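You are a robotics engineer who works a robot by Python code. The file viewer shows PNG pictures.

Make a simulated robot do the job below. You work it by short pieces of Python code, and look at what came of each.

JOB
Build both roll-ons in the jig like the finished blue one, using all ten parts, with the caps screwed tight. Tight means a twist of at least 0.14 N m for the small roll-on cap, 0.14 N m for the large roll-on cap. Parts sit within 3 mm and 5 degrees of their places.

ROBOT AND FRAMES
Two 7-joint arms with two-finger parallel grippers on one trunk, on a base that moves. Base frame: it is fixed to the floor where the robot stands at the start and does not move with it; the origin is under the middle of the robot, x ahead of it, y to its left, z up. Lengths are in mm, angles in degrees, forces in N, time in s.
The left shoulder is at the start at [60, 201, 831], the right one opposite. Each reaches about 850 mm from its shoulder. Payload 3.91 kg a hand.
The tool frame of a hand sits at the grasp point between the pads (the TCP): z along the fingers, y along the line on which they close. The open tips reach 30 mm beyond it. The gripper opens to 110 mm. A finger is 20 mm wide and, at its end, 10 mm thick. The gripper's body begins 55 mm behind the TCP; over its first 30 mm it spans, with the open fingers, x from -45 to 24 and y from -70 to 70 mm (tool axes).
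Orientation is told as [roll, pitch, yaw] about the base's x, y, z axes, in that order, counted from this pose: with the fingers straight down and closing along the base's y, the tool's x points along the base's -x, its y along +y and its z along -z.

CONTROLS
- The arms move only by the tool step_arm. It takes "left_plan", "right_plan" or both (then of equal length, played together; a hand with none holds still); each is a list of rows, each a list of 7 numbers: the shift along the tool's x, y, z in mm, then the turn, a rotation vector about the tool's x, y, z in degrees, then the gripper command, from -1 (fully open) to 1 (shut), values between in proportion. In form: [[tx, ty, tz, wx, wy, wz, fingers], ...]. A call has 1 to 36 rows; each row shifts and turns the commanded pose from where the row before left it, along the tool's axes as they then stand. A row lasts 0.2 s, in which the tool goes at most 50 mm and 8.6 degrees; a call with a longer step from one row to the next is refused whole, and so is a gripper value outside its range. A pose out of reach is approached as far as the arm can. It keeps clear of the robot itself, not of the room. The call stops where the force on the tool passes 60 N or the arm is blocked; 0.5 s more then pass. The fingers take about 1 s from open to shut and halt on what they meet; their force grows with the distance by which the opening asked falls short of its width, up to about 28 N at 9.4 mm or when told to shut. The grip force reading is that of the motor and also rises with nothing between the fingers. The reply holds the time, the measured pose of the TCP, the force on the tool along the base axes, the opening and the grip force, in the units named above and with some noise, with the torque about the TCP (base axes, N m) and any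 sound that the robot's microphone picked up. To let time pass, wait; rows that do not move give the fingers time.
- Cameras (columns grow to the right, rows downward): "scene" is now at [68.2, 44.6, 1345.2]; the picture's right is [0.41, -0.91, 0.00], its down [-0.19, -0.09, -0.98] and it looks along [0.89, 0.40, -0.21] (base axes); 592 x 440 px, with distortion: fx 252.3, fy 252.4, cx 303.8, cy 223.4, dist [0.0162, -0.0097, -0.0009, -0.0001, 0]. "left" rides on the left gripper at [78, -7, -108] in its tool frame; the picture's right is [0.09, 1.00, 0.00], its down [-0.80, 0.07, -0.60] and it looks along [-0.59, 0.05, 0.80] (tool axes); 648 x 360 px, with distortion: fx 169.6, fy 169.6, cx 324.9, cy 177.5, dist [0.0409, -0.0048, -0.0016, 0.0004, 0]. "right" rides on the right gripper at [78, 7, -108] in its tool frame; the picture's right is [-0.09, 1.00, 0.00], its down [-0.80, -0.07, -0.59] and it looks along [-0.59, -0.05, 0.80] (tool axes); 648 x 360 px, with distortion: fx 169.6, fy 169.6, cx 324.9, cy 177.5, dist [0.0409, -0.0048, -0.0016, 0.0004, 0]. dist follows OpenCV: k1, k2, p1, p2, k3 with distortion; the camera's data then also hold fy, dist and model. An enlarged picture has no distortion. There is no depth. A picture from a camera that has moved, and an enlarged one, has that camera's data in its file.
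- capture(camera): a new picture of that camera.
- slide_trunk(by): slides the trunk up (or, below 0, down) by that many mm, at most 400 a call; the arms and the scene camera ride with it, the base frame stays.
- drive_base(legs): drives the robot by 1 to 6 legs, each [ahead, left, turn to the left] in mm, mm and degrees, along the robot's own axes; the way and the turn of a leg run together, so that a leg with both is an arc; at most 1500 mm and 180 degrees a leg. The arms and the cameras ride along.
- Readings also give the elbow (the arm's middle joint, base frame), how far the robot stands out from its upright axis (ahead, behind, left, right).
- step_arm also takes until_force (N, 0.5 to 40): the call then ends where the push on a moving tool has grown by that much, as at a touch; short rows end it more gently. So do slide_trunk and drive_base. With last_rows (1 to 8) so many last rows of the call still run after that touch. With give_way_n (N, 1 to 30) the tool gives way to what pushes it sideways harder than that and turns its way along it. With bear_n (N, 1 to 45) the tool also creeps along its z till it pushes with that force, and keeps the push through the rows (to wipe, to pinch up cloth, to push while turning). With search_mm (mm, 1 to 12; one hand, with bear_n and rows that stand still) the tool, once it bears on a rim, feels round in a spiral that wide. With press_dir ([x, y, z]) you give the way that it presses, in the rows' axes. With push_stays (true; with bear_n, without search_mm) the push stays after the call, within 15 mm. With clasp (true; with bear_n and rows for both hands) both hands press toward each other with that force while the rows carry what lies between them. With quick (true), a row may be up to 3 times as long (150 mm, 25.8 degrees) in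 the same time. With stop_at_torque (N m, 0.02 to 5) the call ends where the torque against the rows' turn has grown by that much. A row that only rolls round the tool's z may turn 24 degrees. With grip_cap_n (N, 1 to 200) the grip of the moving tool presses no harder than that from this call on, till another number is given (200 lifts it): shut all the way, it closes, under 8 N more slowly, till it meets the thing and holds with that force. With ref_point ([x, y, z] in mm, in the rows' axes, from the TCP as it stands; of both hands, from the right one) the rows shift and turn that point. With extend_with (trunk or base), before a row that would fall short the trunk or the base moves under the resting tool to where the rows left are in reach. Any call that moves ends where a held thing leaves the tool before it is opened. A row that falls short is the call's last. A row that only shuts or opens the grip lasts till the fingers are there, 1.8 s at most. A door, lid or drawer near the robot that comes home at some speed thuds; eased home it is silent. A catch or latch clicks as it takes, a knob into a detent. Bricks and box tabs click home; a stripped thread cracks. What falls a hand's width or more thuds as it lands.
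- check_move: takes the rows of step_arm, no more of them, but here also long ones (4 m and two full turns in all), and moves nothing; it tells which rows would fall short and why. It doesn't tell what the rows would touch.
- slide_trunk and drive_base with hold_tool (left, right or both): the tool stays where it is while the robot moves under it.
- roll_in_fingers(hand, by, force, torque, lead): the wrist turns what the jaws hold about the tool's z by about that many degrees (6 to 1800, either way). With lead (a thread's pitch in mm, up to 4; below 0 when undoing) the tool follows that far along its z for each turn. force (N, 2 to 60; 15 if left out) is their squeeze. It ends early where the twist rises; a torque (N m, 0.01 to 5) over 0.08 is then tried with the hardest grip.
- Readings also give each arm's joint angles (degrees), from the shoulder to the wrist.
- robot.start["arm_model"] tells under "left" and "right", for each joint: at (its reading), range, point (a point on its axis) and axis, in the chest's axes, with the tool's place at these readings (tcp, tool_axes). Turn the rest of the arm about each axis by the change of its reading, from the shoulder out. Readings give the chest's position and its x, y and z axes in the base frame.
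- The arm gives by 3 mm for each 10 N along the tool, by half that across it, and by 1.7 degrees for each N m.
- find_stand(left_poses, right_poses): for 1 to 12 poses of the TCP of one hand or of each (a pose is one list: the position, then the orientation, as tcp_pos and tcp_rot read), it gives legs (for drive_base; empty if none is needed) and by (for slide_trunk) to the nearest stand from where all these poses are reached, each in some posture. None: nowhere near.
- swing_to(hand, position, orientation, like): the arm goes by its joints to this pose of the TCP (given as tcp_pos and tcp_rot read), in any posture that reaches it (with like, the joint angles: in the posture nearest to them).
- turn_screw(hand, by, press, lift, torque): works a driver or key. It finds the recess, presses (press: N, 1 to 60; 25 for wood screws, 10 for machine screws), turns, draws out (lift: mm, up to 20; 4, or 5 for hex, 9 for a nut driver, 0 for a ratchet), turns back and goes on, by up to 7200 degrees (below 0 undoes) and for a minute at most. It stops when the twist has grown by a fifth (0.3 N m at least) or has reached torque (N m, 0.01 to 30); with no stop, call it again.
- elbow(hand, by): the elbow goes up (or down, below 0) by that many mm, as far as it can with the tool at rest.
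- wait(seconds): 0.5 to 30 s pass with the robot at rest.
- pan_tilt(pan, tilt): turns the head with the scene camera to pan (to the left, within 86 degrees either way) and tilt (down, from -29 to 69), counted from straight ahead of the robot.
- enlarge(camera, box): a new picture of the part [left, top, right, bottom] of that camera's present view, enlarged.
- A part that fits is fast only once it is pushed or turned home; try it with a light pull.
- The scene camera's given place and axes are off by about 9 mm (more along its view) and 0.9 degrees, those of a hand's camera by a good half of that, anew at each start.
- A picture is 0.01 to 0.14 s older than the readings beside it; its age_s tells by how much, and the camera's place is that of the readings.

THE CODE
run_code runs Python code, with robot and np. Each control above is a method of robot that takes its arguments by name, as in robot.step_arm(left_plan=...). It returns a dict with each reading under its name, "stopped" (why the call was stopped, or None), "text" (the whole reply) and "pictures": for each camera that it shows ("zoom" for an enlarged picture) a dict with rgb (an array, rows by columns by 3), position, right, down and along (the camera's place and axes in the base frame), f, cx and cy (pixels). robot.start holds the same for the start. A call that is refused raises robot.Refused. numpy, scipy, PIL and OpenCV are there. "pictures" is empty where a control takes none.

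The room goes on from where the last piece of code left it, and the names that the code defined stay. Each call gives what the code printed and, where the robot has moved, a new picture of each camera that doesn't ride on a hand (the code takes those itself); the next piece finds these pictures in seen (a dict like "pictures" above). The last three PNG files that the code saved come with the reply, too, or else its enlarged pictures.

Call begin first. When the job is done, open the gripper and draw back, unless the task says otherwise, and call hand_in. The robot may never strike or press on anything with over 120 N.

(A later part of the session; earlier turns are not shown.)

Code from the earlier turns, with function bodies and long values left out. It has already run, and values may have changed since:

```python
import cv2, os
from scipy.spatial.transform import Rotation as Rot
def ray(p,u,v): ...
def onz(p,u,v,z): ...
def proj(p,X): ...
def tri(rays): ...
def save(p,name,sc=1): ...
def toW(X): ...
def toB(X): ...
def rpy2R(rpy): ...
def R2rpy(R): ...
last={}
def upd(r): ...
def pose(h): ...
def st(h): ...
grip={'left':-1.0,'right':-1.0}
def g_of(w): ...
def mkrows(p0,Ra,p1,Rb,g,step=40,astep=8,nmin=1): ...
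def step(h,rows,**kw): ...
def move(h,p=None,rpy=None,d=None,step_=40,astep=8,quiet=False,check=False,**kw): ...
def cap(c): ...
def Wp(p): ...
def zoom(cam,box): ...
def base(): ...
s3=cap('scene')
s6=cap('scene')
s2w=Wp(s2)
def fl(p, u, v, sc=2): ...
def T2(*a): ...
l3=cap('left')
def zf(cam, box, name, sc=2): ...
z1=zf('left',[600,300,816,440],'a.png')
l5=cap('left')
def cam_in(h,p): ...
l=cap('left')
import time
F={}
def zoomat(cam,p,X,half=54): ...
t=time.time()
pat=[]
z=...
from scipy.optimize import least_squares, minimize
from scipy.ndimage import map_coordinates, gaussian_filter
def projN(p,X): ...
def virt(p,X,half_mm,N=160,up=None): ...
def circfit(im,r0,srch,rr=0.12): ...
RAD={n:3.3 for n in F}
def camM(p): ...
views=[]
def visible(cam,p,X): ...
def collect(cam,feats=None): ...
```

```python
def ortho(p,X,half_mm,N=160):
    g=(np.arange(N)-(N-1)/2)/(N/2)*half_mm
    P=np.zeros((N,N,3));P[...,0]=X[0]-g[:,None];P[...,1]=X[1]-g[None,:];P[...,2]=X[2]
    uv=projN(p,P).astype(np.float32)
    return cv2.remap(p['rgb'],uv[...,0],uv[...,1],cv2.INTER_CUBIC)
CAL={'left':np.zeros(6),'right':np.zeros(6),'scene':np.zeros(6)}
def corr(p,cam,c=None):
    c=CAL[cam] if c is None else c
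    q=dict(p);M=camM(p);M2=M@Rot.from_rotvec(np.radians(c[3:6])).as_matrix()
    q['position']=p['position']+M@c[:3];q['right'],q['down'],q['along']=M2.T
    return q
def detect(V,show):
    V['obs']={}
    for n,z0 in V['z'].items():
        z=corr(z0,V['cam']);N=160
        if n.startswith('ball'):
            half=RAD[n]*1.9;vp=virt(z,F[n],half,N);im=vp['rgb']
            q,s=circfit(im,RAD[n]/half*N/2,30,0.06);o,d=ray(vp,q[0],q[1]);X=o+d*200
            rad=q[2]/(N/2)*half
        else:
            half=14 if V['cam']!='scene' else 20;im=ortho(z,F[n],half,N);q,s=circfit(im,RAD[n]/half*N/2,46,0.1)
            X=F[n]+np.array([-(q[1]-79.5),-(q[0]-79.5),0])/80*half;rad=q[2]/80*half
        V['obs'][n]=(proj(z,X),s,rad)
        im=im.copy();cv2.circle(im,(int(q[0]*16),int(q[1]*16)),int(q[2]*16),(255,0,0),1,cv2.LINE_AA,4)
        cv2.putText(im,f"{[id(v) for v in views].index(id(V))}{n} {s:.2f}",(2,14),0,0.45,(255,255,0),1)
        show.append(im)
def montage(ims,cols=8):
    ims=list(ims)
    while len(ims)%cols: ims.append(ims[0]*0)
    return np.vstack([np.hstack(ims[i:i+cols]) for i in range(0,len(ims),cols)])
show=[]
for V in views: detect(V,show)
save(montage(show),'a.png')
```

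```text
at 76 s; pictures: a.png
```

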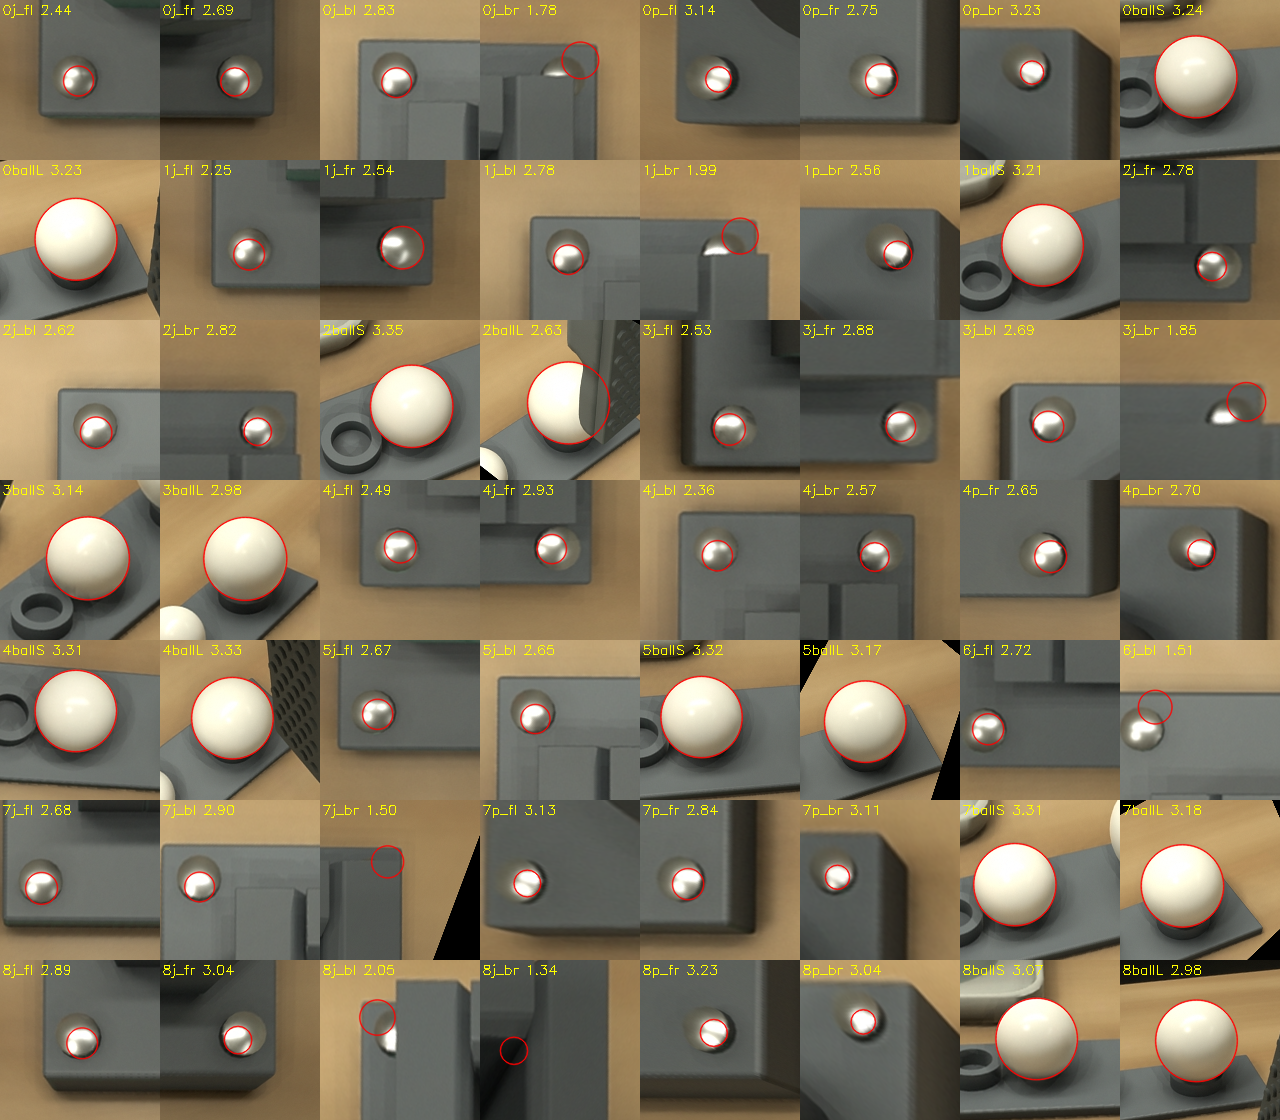

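```python
def screwfit(im,r0,srch):
    lab=cv2.cvtColor(im.astype(np.float32)/255,cv2.COLOR_RGB2LAB)
    L=gaussian_filter(lab[...,0],1.2);b=gaussian_filter(lab[...,2],1.5)
    th=np.linspace(0,2*np.pi,72,endpoint=False);cs,sn=np.cos(th),np.sin(th);c=(im.shape[0]-1)/2
    def S(x,y,r):
        x=np.asarray(x)[...,None];y=np.asarray(y)[...,None]
        f=lambda A,rr: map_coordinates(A,[y+rr*sn,x+rr*cs],order=1,mode='nearest')
        db=f(b,r-2)-f(b,r+2);dL=f(L,r-2)-f(L,r+2)
        e=np.tanh(np.sqrt(np.maximum(db,0)**2+(0.4*dL)**2)/4)
        out=np.tanh(np.maximum(f(b,r+4)-6,0)/4)
        return (e-out).mean(-1)
    ds=np.arange(-srch,srch+1,1.5);XX,YY=np.meshgrid(c+ds,c+ds);A=S(XX,YY,r0)
    i=np.unravel_index(A.argmax(),A.shape);q=np.array([XX[i],YY[i]])
    o=minimize(lambda q:-S(q[0],q[1],r0),q,method='Nelder-Mead',options=dict(initial_simplex=q+np.vstack([np.zeros(2),np.eye(2)]),xatol=0.02))
    return np.r_[o.x,r0],-o.fun
def detect(V,show):
    V['obs']={}
    for n,z0 in V['z'].items():
        z=corr(z0,V['cam']);N=160
        if n.startswith('ball'):
            half=RAD[n]*1.9;vp=virt(z,F[n],half,N);im=vp['rgb']
            q,s=circfit(im,RAD[n]/half*N/2,30,0.06);o,d=ray(vp,q[0],q[1]);X=o+d*200
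            rad=q[2]/(N/2)*half;ok=s>2.75
        else:
            half=14 if V['cam']!='scene' else 20;im=ortho(z,F[n],half,N);q,s=screwfit(im,3.9/half*N/2,50)
            X=F[n]+np.array([-(q[1]-79.5),-(q[0]-79.5),0])/80*half;rad=q[2]/80*half;ok=s>0.6
        V['obs'][n]=(proj(z,X),s,rad,ok)
        im=im.copy();cv2.circle(im,(int(q[0]*16),int(q[1]*16)),int(q[2]*16),(255,0,0) if ok else (0,0,255),1,cv2.LINE_AA,4)
        cv2.putText(im,f"{[id(v) for v in views].index(id(V))}{n} {s:.2f}",(2,14),0,0.45,(255,255,0),1)
        show.append(im)
show=[]
for V in views: detect(V,show)
save(montage(show),'a.png')
```

```text
at 76 s; pictures: a.png
```

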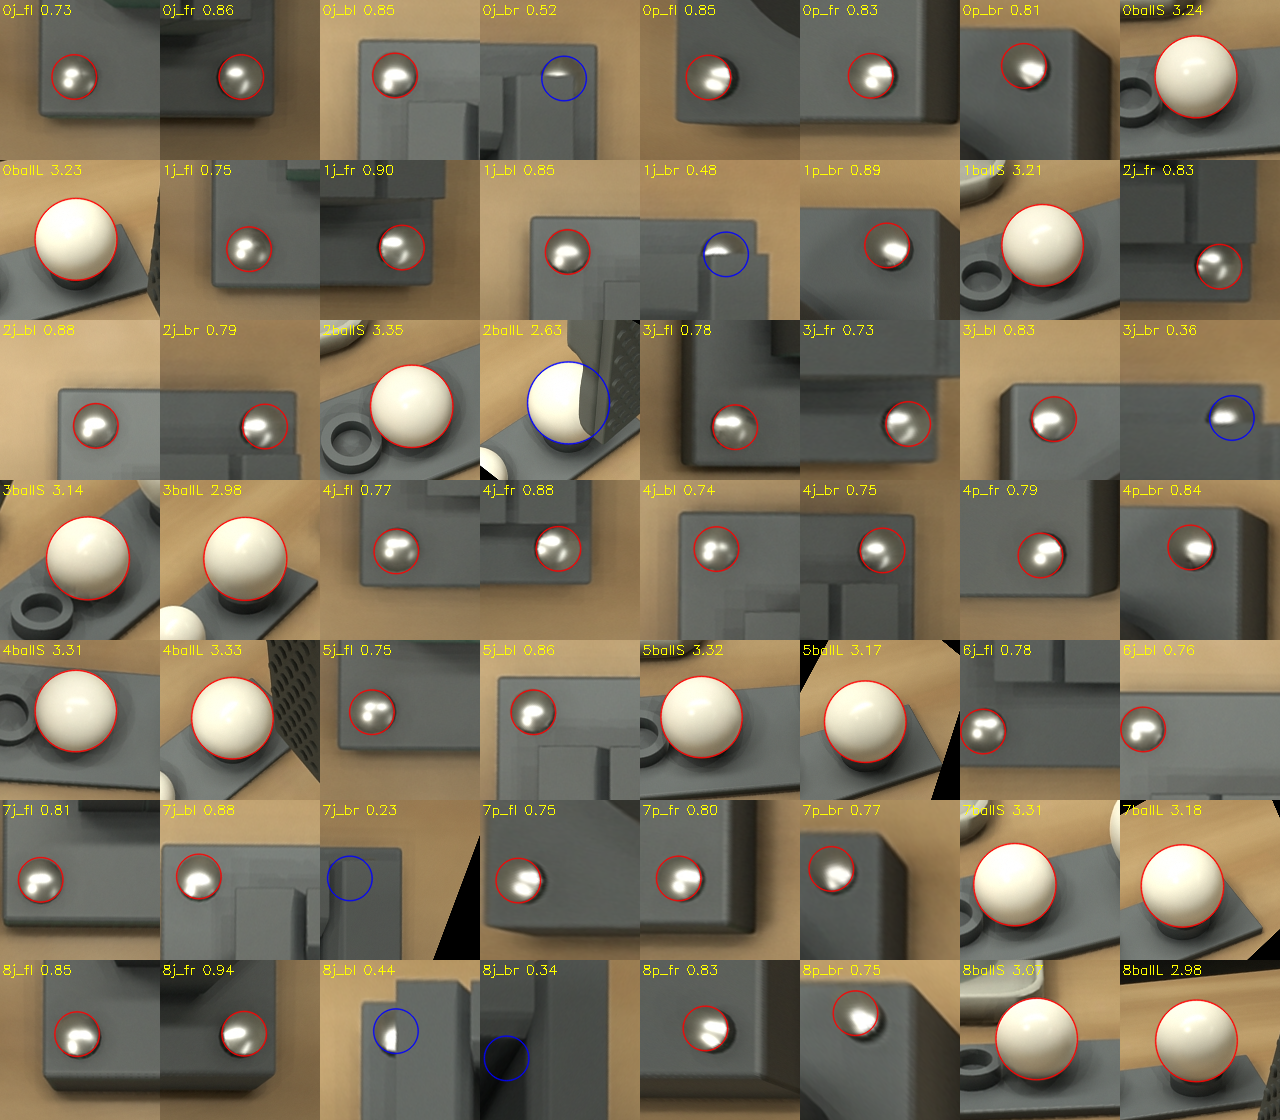

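```python
def BA(cams,pv=None,verbose=True):
    names=list(F);vs=[V for V in views if V['cam'] in cams and 'obs' in V]
    def unpack(x):
        Fx={n:x[3*i:3*i+3] for i,n in enumerate(names)};k=3*len(names)
        C={c:x[k+6*i:k+6*i+6] for i,c in enumerate(cams)};k+=6*len(cams)
        return Fx,C,x[k:].reshape(-1,6)
    def res(x,out=False):
        Fx,C,PV=unpack(x);r=[];o=[]
        for j,V in enumerate(vs):
            c=C[V['cam']]+(PV[j] if pv else 0)
            for n,(uv,s,rad,ok) in V['obs'].items():
                if not ok: continue
                z=corr(V['z'][n],V['cam'],c);e=(proj(z,Fx[n])-uv)*((Fx[n]-z['position'])@z['along'])/z['f']
                r+=list(e/0.25);o.append((j,n,e.round(2)))
        for c in cams: r+=list(C[c][:3]/8)+list(C[c][3:]/1.0)
        if pv: r+=list((PV/np.array([pv[0]]*3+[pv[1]]*3)).ravel())
        return (o if out else np.array(r))
    x0=np.r_[np.concatenate([F[n] for n in names]),np.concatenate([CAL[c] for c in cams]),np.zeros(6*len(vs) if pv else 0)]
    o=least_squares(res,x0,loss='soft_l1',f_scale=2)
    Fx,C,PV=unpack(o.x);e=res(o.x,True)
    print('rms mm',np.sqrt(np.mean([x[2]**2 for x in e])));print({c:C[c].round(2) for c in C});print({n:Fx[n].round(1) for n in Fx})
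    if verbose:
        for j in range(len(vs)): print(j,[(n,list(x)) for jj,n,x in e if jj==j], PV[j].round(2) if pv else '')
    return Fx,C
Fx,C=BA(['left'])
Fx2,C2=BA(['left'],pv=(0.6,0.15),verbose=False)
```

```text
rms mm 0.38207943398925703
{'left': array([ 3.64, -0.62, -9.15,  0.1 , -0.01, -0.5 ])}
{'j_fl': array([ 941.1, -892.5,  806.2]), 'j_fr': array([  941.3, -1077.6,   805.6]), 'j_bl': array([1030.2, -892.6,  805.8]), 'j_br': array([ 1031. , -1076.5,   807.2]), 'p_fl': array([ 943. , -555.4,  811. ]), 'p_fr': array([ 944. , -693.5,  807.3]), 'p_br': array([1102.3, -693.2,  806.4]), 'ballS': array([1114.5, -975.1,  815.3]), 'ballL': array([ 1114.8, -1024.6,   824.3])}
0 [('j_fl', [np.float64(-0.38), np.float64(0.39)]), ('j_fr', [np.float64(0.14), np.float64(0.73)]), ('j_bl', [np.float64(-0.18), np.float64(0.47)]), ('p_fl', [np.float64(-0.09), np.float64(-0.29)]), ('p_fr', [np.float64(-0.88), np.float64(0.15)]), ('p_br', [np.float64(-0.49), np.float64(0.08)]), ('ballS', [np.float64(-0.22), np.float64(0.46)]), ('ballL', [np.float64(-0.22), np.float64(0.46)])] 
1 [('j_fl', [np.float64(-0.32), np.float64(-0.13)]), ('j_fr', [np.float64(-1.09), np.float64(0.59)]), ('j_bl', [np.float64(-0.13), np.float64(0.49)]), ('p_br', [np.float64(0.12), np.float64(0.06)]), ('ballS', [np.float64(-0.32), np.float64(1.04)])] 
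2 [('j_fr', [np.float64(-0.1), np.float64(-0.09)]), ('j_bl', [np.float64(-0.67), np.float64(-0.08)]), ('j_br', [np.float64(0.05), np.float64(-0.01)]), ('ballS', [np.float64(-0.58), np.float64(-0.2)])] 
3 [('j_fl', [np.float64(0.48), np.float64(-0.15)]), ('j_fr', [np.float64(0.74), np.float64(-0.24)]), ('j_bl', [np.float64(0.34), np.float64(-0.19)]), ('ballS', [np.float64(0.49), np.float64(-0.12)]), ('ballL', [np.float64(0.29), np.float64(0.08)])] 
4 [('j_fl', [np.float64(0.18), np.float64(-0.58)]), ('j_fr', [np.float64(-0.26), np.float64(-0.53)]), ('j_bl', [np.float64(0.25), np.float64(-0.61)]), ('j_br', [np.float64(-0.02), np.float64(-0.04)]), ('p_fr', [np.float64(0.01), np.float64(-0.1)]), ('p_br', [np.float64(-0.13), np.float64(-0.15)]), ('ballS', [np.float64(-0.07), np.float64(-0.16)]), ('ballL', [np.float64(-0.25), np.float64(-0.29)])] 
5 [('j_fl', [np.float64(0.64), np.float64(0.24)]), ('j_bl', [np.float64(0.82), np.float64(0.37)]), ('ballS', [np.float64(0.88), np.float64(0.04)]), ('ballL', [np.float64(1.03), np.float64(-0.04)])] 
6 [('j_fl', [np.float64(-0.06), np.float64(-0.66)]), ('j_bl', [np.float64(-0.24), np.float64(-0.74)])] 
7 [('j_fl', [np.float64(-0.06), np.float64(0.06)]), ('j_bl', [np.float64(-0.12), np.float64(-0.09)]), ('p_fl', [np.float64(0.06), np.float64(0.31)]), ('p_fr', [np.float64(0.08), np.float64(0.05)]), ('p_br', [np.float64(0.19), np.float64(0.04)]), ('ballS', [np.float64(-0.05), np.float64(0.23)]), ('ballL', [np.float64(-0.07), np.float64(0.15)])] 
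8 [('j_fl', [np.float64(-0.03), np.float64(0.05)]), ('j_fr', [np.float64(0.27), np.float64(-0.33)]), ('p_fr', [np.float64(0.39), np.float64(0.04)]), ('p_br', [np.float64(0.2), np.float64(0.02)]), ('ballS', [np.float64(-0.01), np.float64(-0.16)]), ('ballL', [np.float64(-0.06), np.float64(-0.14)])] 
rms mm 0.05419164782397331
{'left': array([ 3.73, -1.76, -8.97, -0.05, -0.12, -0.31])}
{'j_fl': array([ 941.2, -892.3,  805.2]), 'j_fr': array([  940.6, -1077.4,   805. ]), 'j_bl': array([1030.5, -892.7,  804.8]), 'j_br': array([ 1030.1, -1077.4,   805.4]), 'p_fl': array([ 945.1, -551.1,  807.2]), 'p_fr': array([ 944.8, -693.6,  807. ]), 'p_br': array([1102.8, -694. ,  806.7]), 'ballS': array([1114.3, -975.6,  814.7]), 'ballL': array([ 1114.6, -1025.1,   823.4])}
at 76 s; pictures: none, as the robot has not moved
```

```python
F.update(Fx2);CAL.update(C2)
move('left',[950,-900,1050],[0,0,0],quiet=True)
move('left',[850,-500,1100],[0,0,0])
collect('scene')
move('right',[900,-1150,1050],[0,0,0])
for pos,rp in [([1000,-1000,960],[0,0,0]),([1000,-1000,930],[0,0,45]),([990,-950,930],[0,0,90]),([980,-1050,980],[0,-20,70]),([1060,-1000,980],[0,10,10]),([990,-1050,930],[0,0,-45]),([990,-1060,960],[0,0,-90]),([960,-900,1000],[15,-15,10]),([1000,-850,960],[0,0,30]),([960,-1000,900],[0,-20,0])]:
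    move('right',pos,rp,quiet=True);upd(robot.wait(seconds=0.5));st('right');V=collect('right');print(cam_in('right',V['p']),list(V['z']))
show=[]
for V in views[9:]: detect(V,show)
save(montage(show),'a.png')
```

```text
left W pos [ 851.4 -500.6 1100.7] rpy [-0.2 -0.1  0.1] F [ 0.7  0.1 -1.3] M [ 0.01 -0.06  0.02] w 109.5 gf 0.0 J [-6.2, -10.3, -20.2, 101.5, -23.0, 83.6, -12.0] t 80.8 stop None
right W pos [  899.9 -1150.2  1049.3] rpy [-0.1  0.1 -0.1] F [ 0.4  0.5 -0.4] M [-0.02  0.02  0.  ] w 109.9 gf 0.1 J [-40.6, 0.1, -36.8, 109.8, -21.0, 72.7, 10.5] t 82.5 stop None
right W pos [ 1000.1 -1002.    960.7] rpy [0. 0. 0.] F [-0.   0.2 -0.1] M [-0.04  0.01 -0.01] w 109.9 gf 0.0 J [-40.4, 33.2, -30.7, 98.6, -3.9, 56.8, 15.5] t 85.4 stop None
[  77.39    6.25 -107.9 ] ['j_fl', 'j_fr', 'j_bl', 'j_br', 'p_fr', 'p_br', 'ballS', 'ballL']
right W pos [ 999.5 -998.3  930.1] rpy [ 0.   0.1 45. ] F [ 0.5  0.4 -0.5] M [-0.01 -0.01  0.01] w 109.9 gf 0.0 J [-30.9, 34.1, -18.7, 100.5, -11.4, 52.5, -22.7] t 87.5 stop None
[  78.32    4.   -108.66] ['j_fl', 'j_fr', 'j_bl', 'j_br', 'p_fl', 'ballS', 'ballL']
right W pos [ 988.9 -950.7  930.3] rpy [-0.3  0.1 90.2] F [ 0.5 -0.5  0.3] M [0.02 0.01 0.  ] w 109.9 gf 0.0 J [-29.2, 35.7, -7.7, 100.0, -17.7, 53.5, -55.9] t 89.7 stop None
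[  78.64    6.74 -108.9 ] ['j_fl', 'j_bl', 'ballS', 'ballL']
right W pos [  981.2 -1049.5   978.5] rpy [  0.2 -20.2  69.9] F [-0.4 -1.5  0.3] M [ 0.    0.03 -0.01] w 109.9 gf 0.1 J [-9.1, 16.5, -6.5, 108.8, 0.7, 48.3, -68.7] t 91.4 stop None
[  79.14    7.08 -109.86] ['j_fl', 'j_fr', 'j_bl', 'j_br', 'p_fr', 'ballS', 'ballL']
right W pos [ 1059.1 -1000.6   980.4] rpy [-0.4 10.1 10. ] F [-0.9 -0.8  0.6] M [-0.02 -0.06 -0.03] w 109.9 gf 0.0 J [-28.7, 43.7, -21.2, 74.3, -5.0, 78.4, 4.4] t 94.1 stop None
[  78.4     6.72 -108.89] ['j_fl', 'j_fr', 'j_bl', 'j_br', 'p_fr', 'p_br', 'ballS', 'ballL']
right W pos [  991.1 -1051.3   929.5] rpy [  0.3   0.5 -45.1] F [-1.4 -0.3  0.6] M [ 0.01 -0.01  0.02] w 109.9 gf 0.0 J [-39.4, 33.5, -38.8, 104.5, 1.1, 50.2, 49.6] t 96.5 stop None
[  77.92    6.05 -108.59] ['j_fr', 'j_bl', 'j_br', 'ballS', 'ballL']
right W pos [  989.1 -1058.8   960.6] rpy [ -0.   -0.2 -89.9] F [ 0.6 -0.4 -0.1] M [0.01 0.02 0.02] w 109.9 gf 0.0 J [-49.5, 34.2, -52.3, 102.9, 7.5, 55.6, 87.9] t 98.6 stop None
[  77.65    6.55 -108.27] ['j_fr', 'j_br', 'ballS', 'ballL']
right W pos [ 961.2 -899.4  999.8] rpy [ 14.9 -15.   10. ] F [ 0.3 -0.6 -0.4] M [0.02 0.02 0.01] w 109.9 gf 0.1 J [-44.4, 22.4, -18.5, 109.9, -0.8, 39.4, 14.3] t 102.0 stop None
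[  78.59    5.92 -108.28] ['j_fl', 'j_fr', 'j_bl', 'j_br', 'p_fl', 'p_fr', 'p_br', 'ballS', 'ballL']
right W pos [ 999.7 -851.2  961.4] rpy [-0.  -0.2 29.8] F [-0.9  0.1  0.6] M [ 0.03 -0.    0.04] w 109.9 gf 0.1 J [-45.6, 44.9, -17.0, 85.5, -5.7, 61.6, 5.5] t 103.8 stop None
[  76.39    6.58 -107.87] ['j_fl', 'j_bl', 'j_br', 'p_fl', 'p_fr', 'ballS', 'ballL']
right W pos [ 959.2 -999.1  899.9] rpy [ -0.1 -20.1   0.4] F [-0.9  0.1 -0.9] M [ 0.01 -0.03  0.  ] w 109.9 gf 0.1 J [-53.8, 32.8, -40.4, 124.9, -15.5, 16.4, 31.0] t 105.7 stop None
[  76.01    5.69 -108.33] ['j_fl', 'j_fr', 'j_bl', 'j_br', 'p_br', 'ballS', 'ballL']
at 106 s; pictures: scene, a.png
```

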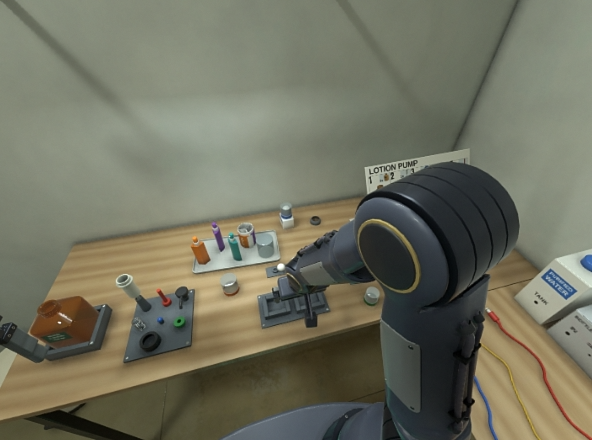

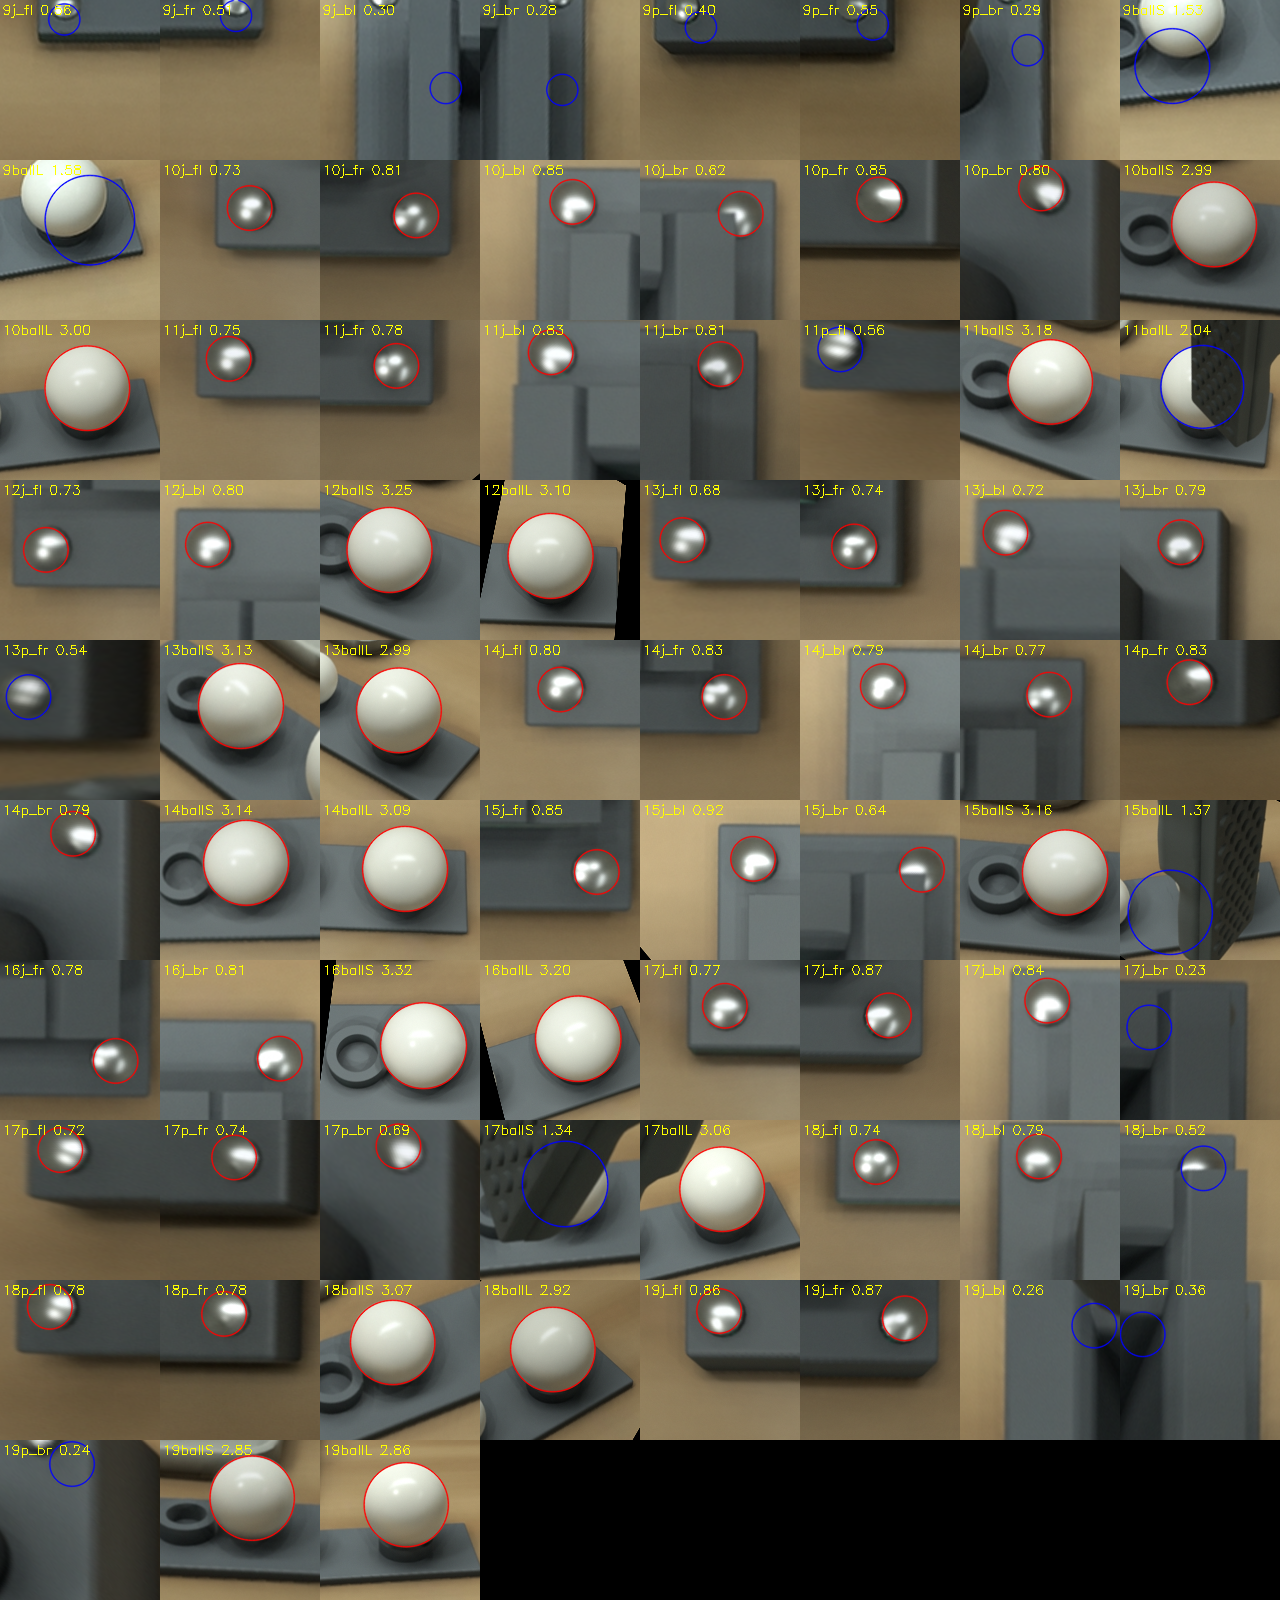

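```python
CAL['scene']=np.array([0,0,0,-1.1,0,0.]);show=[];detect(views[9],show)
print([(n,o[3]) for n,o in views[9]['obs'].items()])
Fx2,C2=BA(['left','right'],pv=(0.6,0.15),verbose=False)
F.update(Fx2);CAL.update(C2)
for V in views[10:]: detect(V,[])
Fx2,C2=BA(['left','right','scene'],pv=(0.6,0.15),verbose=False)
F.update(Fx2);CAL.update(C2)
show=[];detect(views[9],show);save(montage(show),'a.png')
Fx2,C2=BA(['left','right','scene'],pv=(0.6,0.15),verbose=False)
F.update(Fx2);CAL.update(C2)
```

```text
[('j_fl', np.True_), ('j_fr', np.True_), ('j_bl', np.True_), ('j_br', np.True_), ('p_fl', np.True_), ('p_fr', np.True_), ('p_br', np.True_), ('ballS', np.True_), ('ballL', np.True_)]
rms mm 0.06846271143580904
{'left': array([  3.93,  -1.02, -10.06,  -0.07,  -0.26,  -0.2 ]), 'right': array([ 2.76, -4.24, -3.07,  0.09, -0.06, -0.32])}
{'j_fl': array([ 941.2, -892.4,  806.3]), 'j_fr': array([  940. , -1077.6,   806.3]), 'j_bl': array([1030.6, -893.1,  806.2]), 'j_br': array([ 1029.7, -1078.2,   806.2]), 'p_fl': array([ 946.3, -549.9,  807.5]), 'p_fr': array([ 945.4, -693.3,  807.7]), 'p_br': array([1103.5, -694.5,  807.9]), 'ballS': array([1114.1, -976.3,  815.9]), 'ballL': array([ 1114.3, -1025.9,   824.6])}
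rms mm 0.07309612491959386
{'left': array([  3.97,  -1.03, -10.02,  -0.07,  -0.27,  -0.18]), 'right': array([ 2.73, -4.24, -3.05,  0.1 , -0.06, -0.3 ]), 'scene': array([ 4.16,  3.96,  1.55, -0.97,  0.27,  0.11])}
{'j_fl': array([ 941.2, -892.4,  806.2]), 'j_fr': array([  940. , -1077.6,   806.2]), 'j_bl': array([1030.7, -893.1,  806.1]), 'j_br': array([ 1029.6, -1078.2,   806.1]), 'p_fl': array([ 946.4, -549.9,  807.5]), 'p_fr': array([ 945.5, -693.4,  807.7]), 'p_br': array([1103.6, -694.5,  807.8]), 'ballS': array([1114.2, -976.3,  815.8]), 'ballL': array([ 1114.4, -1025.9,   824.5])}
rms mm 0.07285184489323401
{'left': array([  3.97,  -1.03, -10.02,  -0.07,  -0.27,  -0.18]), 'right': array([ 2.74, -4.24, -3.05,  0.1 , -0.07, -0.3 ]), 'scene': array([ 4.44,  3.95,  1.61, -0.97,  0.25,  0.12])}
{'j_fl': array([ 941.2, -892.4,  806.2]), 'j_fr': array([  940. , -1077.6,   806.2]), 'j_bl': array([1030.7, -893.1,  806.1]), 'j_br': array([ 1029.6, -1078.2,   806.1]), 'p_fl': array([ 946.4, -550. ,  807.5]), 'p_fr': array([ 945.5, -693.4,  807.7]), 'p_br': array([1103.6, -694.5,  807.8]), 'ballS': array([1114.1, -976.3,  815.8]), 'ballL': array([ 1114.4, -1025.9,   824.5])}
at 106 s; pictures: a.png
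```

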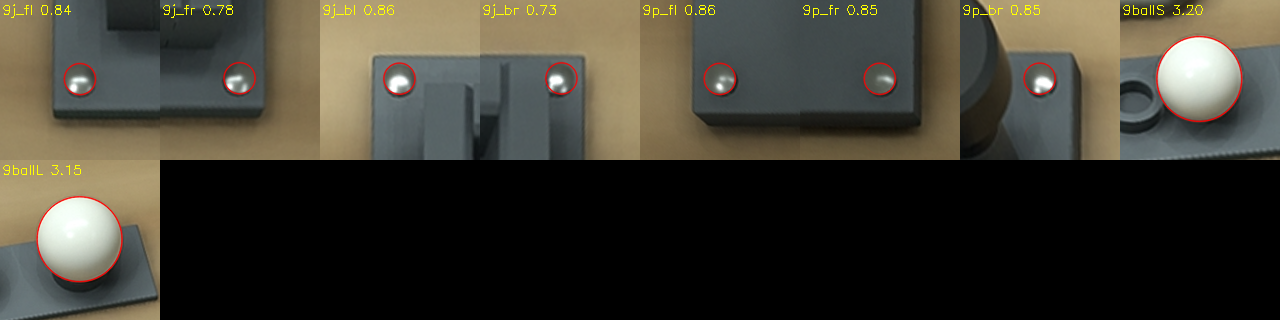

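```python
def cc(cam):
    p=corr(cap(cam),cam);p['cam']=cam;return p
def zc(p,X,half=None):
    cam=p['cam'];half=half or (54 if cam!='scene' else 49)
    z=corr(zoomat(cam,p,X,half),cam)
    for k in('position','right','down','along'): z[k]=p[k]
    z['cam']=cam;return z
def look(p,X,half_mm,N=600):
    # undistorted upright view centred on X
    D=np.linalg.norm(np.array(X)-p['position']);u,v=proj(p,X)
    vp=virt(p,X,half_mm,8,up=np.array([0,0,1.]))
    pts=[vp['position']+D*(vp['along']+a*half_mm/D*vp['right']+b*half_mm/D*vp['down']) for a in(-1,1) for b in(-1,1)]
    uv=projN(p,np.array(pts));Hh,Ww=p['rgb'].shape[:2]
    half=max(np.abs(uv[:,0]-u).max(),np.abs(uv[:,1]-v).max()*Ww/Hh)
    half=float(np.clip(half,Ww/12,Ww/2-1))
    z=zc(p,X,half)
    return virt(z,X,half_mm,N,up=np.array([0,0,1.]))
s6c=corr(s6,'scene');s3c=corr(s3,'scene');s2c=corr(s2w,'scene');l3c=corr(l3,'left');z1c=corr(z1,'left')
for n,(u,v) in dict(ringS=(319,263.5),ringL=(315,220.5),capG=(371,300),capO=(231,289),housO=(415.5,283),botO=(455,258),housG=(366,201),cardBL=(374,252),cardBR=(469.5,228),foot=(349.5,219),wall=(300,201),corner=(482,200),sample=(287,224),inner=(402,314.5)).items(): print(n,onz(s6c,u,v,806).round())
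print('cardTL',tri([ray(s6c,365,167),ray(s3c,383,166),ray(s2c,319,121.5),ray(z1c,*fl(z1c,630,104))]))
print('cardTR',tri([ray(s6c,469.5,148.5),ray(s3c,462,155),ray(s2c,355,111.5)]))
for n,(u,v) in dict(bot=(543,350),hous=(381,522),corner=(483,312),foot=(480,655),footfar=(603,370),sup=(533,580),edge=(200,622),back=(900,378)).items(): print(n,onz(z1c,*fl(z1c,u,v),800).round())
```

```text
ringS [ 1103. -1105.   806.]
ringL [ 1313. -1155.   806.]
capG [  933. -1213.   806.]
capO [1081. -813.  806.]
housO [  951. -1375.   806.]
botO [ 1004. -1563.   806.]
housG [ 1375. -1407.   806.]
cardBL [ 1101. -1307.   806.]
cardBR [ 1115. -1718.   806.]
foot [ 1285. -1292.   806.]
wall [ 1451. -1129.   806.]
corner [ 1249. -1898.   806.]
sample [ 1322. -1043.   806.]
inner [  869. -1277.   806.]
cardTL (array([ 1248.68179358, -1296.06059742,  1063.64813307]), [0.8417061457128995, 0.8670454813967933, 1.9109284478951587, 0.8690863679763364])
cardTR (array([ 1282.73931396, -1729.57579551,  1054.31669815]), [1.5907118971497447, 1.7857812217840516, 2.0906066119584286])
bot [ 1358. -1739.   800.]
hous [ 1375. -1414.   800.]
corner [ 1418. -1804.   800.]
foot [ 1289. -1295.   800.]
footfar [ 1311. -1718.   800.]
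sup [ 1284. -1382.   800.]
edge [ 1419. -1269.   800.]
back [ 1118. -1803.   800.]
at 106 s; pictures: none, as the robot has not moved
```

```python
move('right',[930,-1120,960],[0,-10,-30],quiet=True)
move('right',[900,-1260,900],[0,-25,-70]);upd(robot.wait(seconds=0.5))
pa=cc('right');save(pa['rgb'][::-1,::-1],'a.png',2)
va=look(pa,[951,-1375,812],35);vb=look(pa,[1004,-1563,835],60)
save(np.hstack([va['rgb'],vb['rgb']]),'b.png')
```

```text
right W pos [  901.3 -1259.1   900.1] rpy [  0.1 -25.3 -69.7] F [0.1 0.  0.1] M [0.03 0.01 0.02] w 109.9 gf 0.0 J [-46.9, 34.5, -75.3, 128.6, -15.1, 16.4, 64.0] t 109.0 stop None
at 110 s; pictures: scene, a.png, b.png
```

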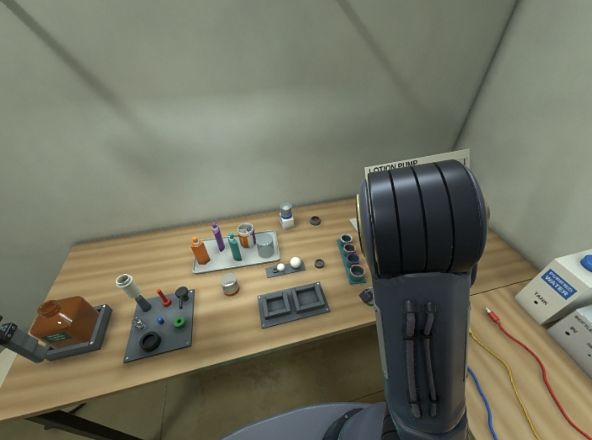

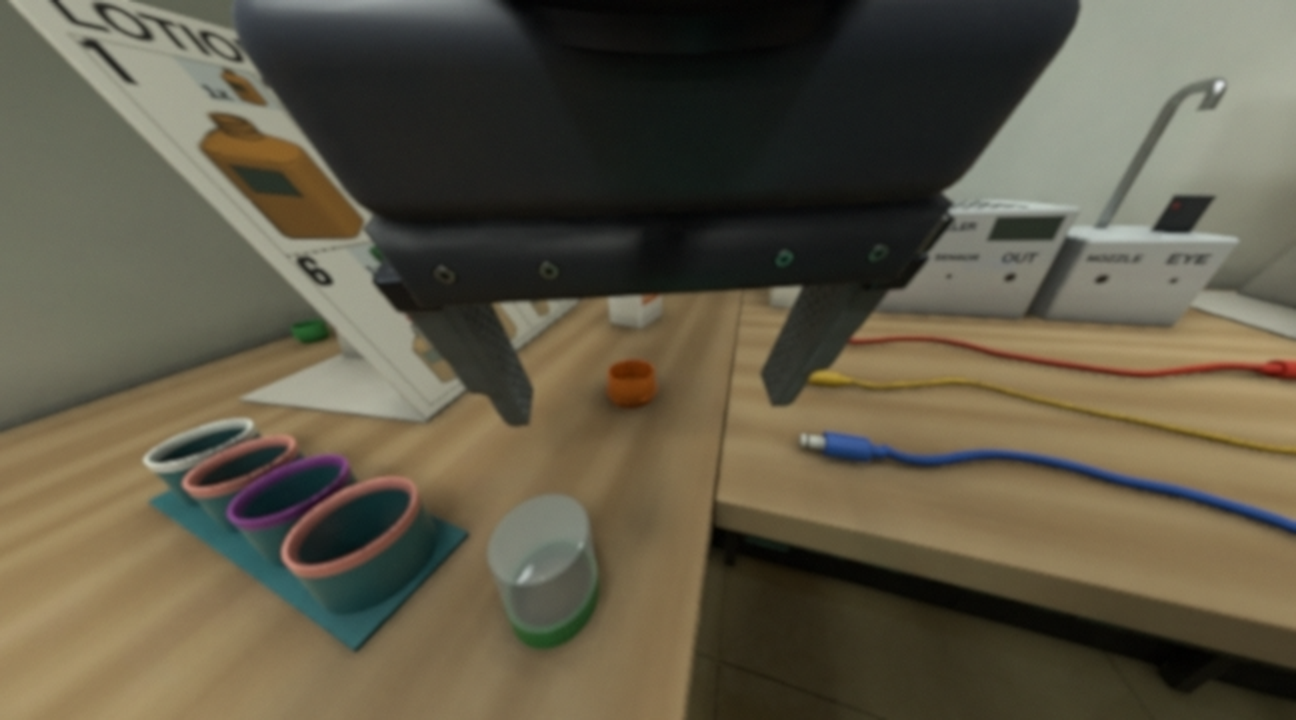

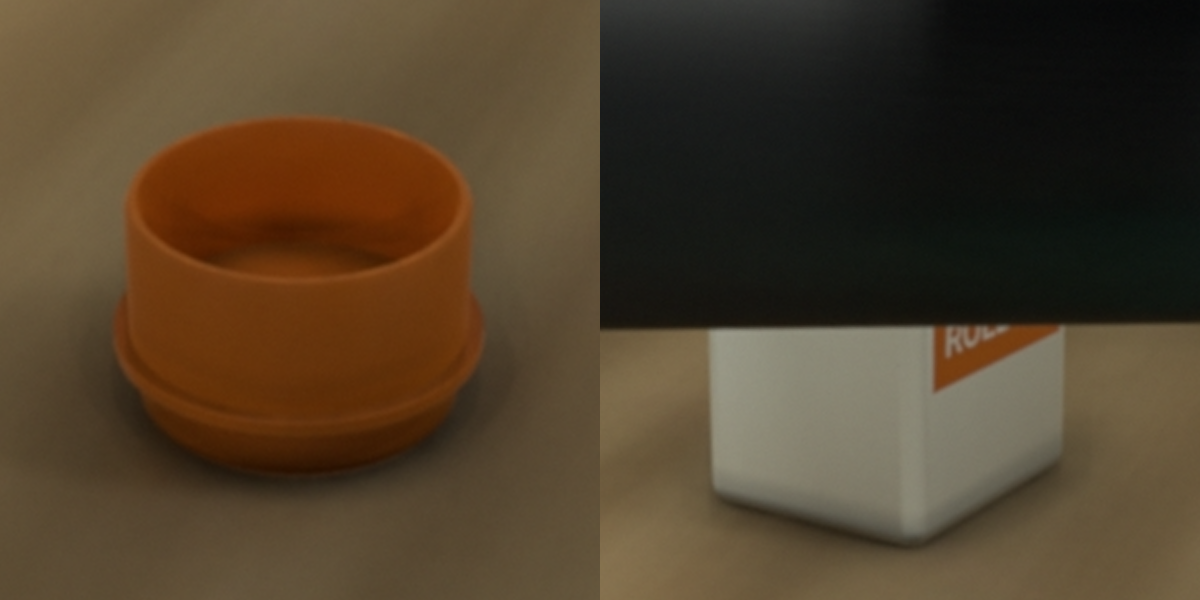

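```python
vca=look(pa,[933,-1213,825],45)
move('right',[930,-1330,930],[0,0,-50],quiet=True)
move('right',[1000,-1400,930],[0,0,-60]);upd(robot.wait(seconds=0.5))
pb=cc('right');save(pb['rgb'][::-1,::-1],'a.png',2)
va2=look(pb,[951,-1375,812],35);vb2=look(pb,[1004,-1563,835],60)
save(np.hstack([va2['rgb'],vb2['rgb']]),'b.png')
move('right',[930,-1480,930],[0,-10,-35]);upd(robot.wait(seconds=0.5))
pc=cc('right')
vb3=look(pc,[1004,-1563,835],60)
save(np.hstack([vca['rgb'],vb3['rgb']]),'c.png')
```

```text
right W pos [  998.9 -1398.    930.7] rpy [  0.2  -0.  -59.6] F [-0.2  0.1  0. ] M [ 0.01  0.01 -0.02] w 109.9 gf 0.0 J [7.6, 34.9, -41.5, 76.7, 8.4, 62.0, 15.6] t 112.0 stop None
right W pos [  930.2 -1482.5   928.7] rpy [ -0.1 -10.2 -34.9] F [ 0.5  0.1 -0.2] M [0.04 0.01 0.  ] w 109.9 gf 0.0 J [22.9, 26.2, -34.6, 83.5, 7.3, 48.8, -21.5] t 113.8 stop None
at 114 s; pictures: scene, a.png, b.png, c.png
```

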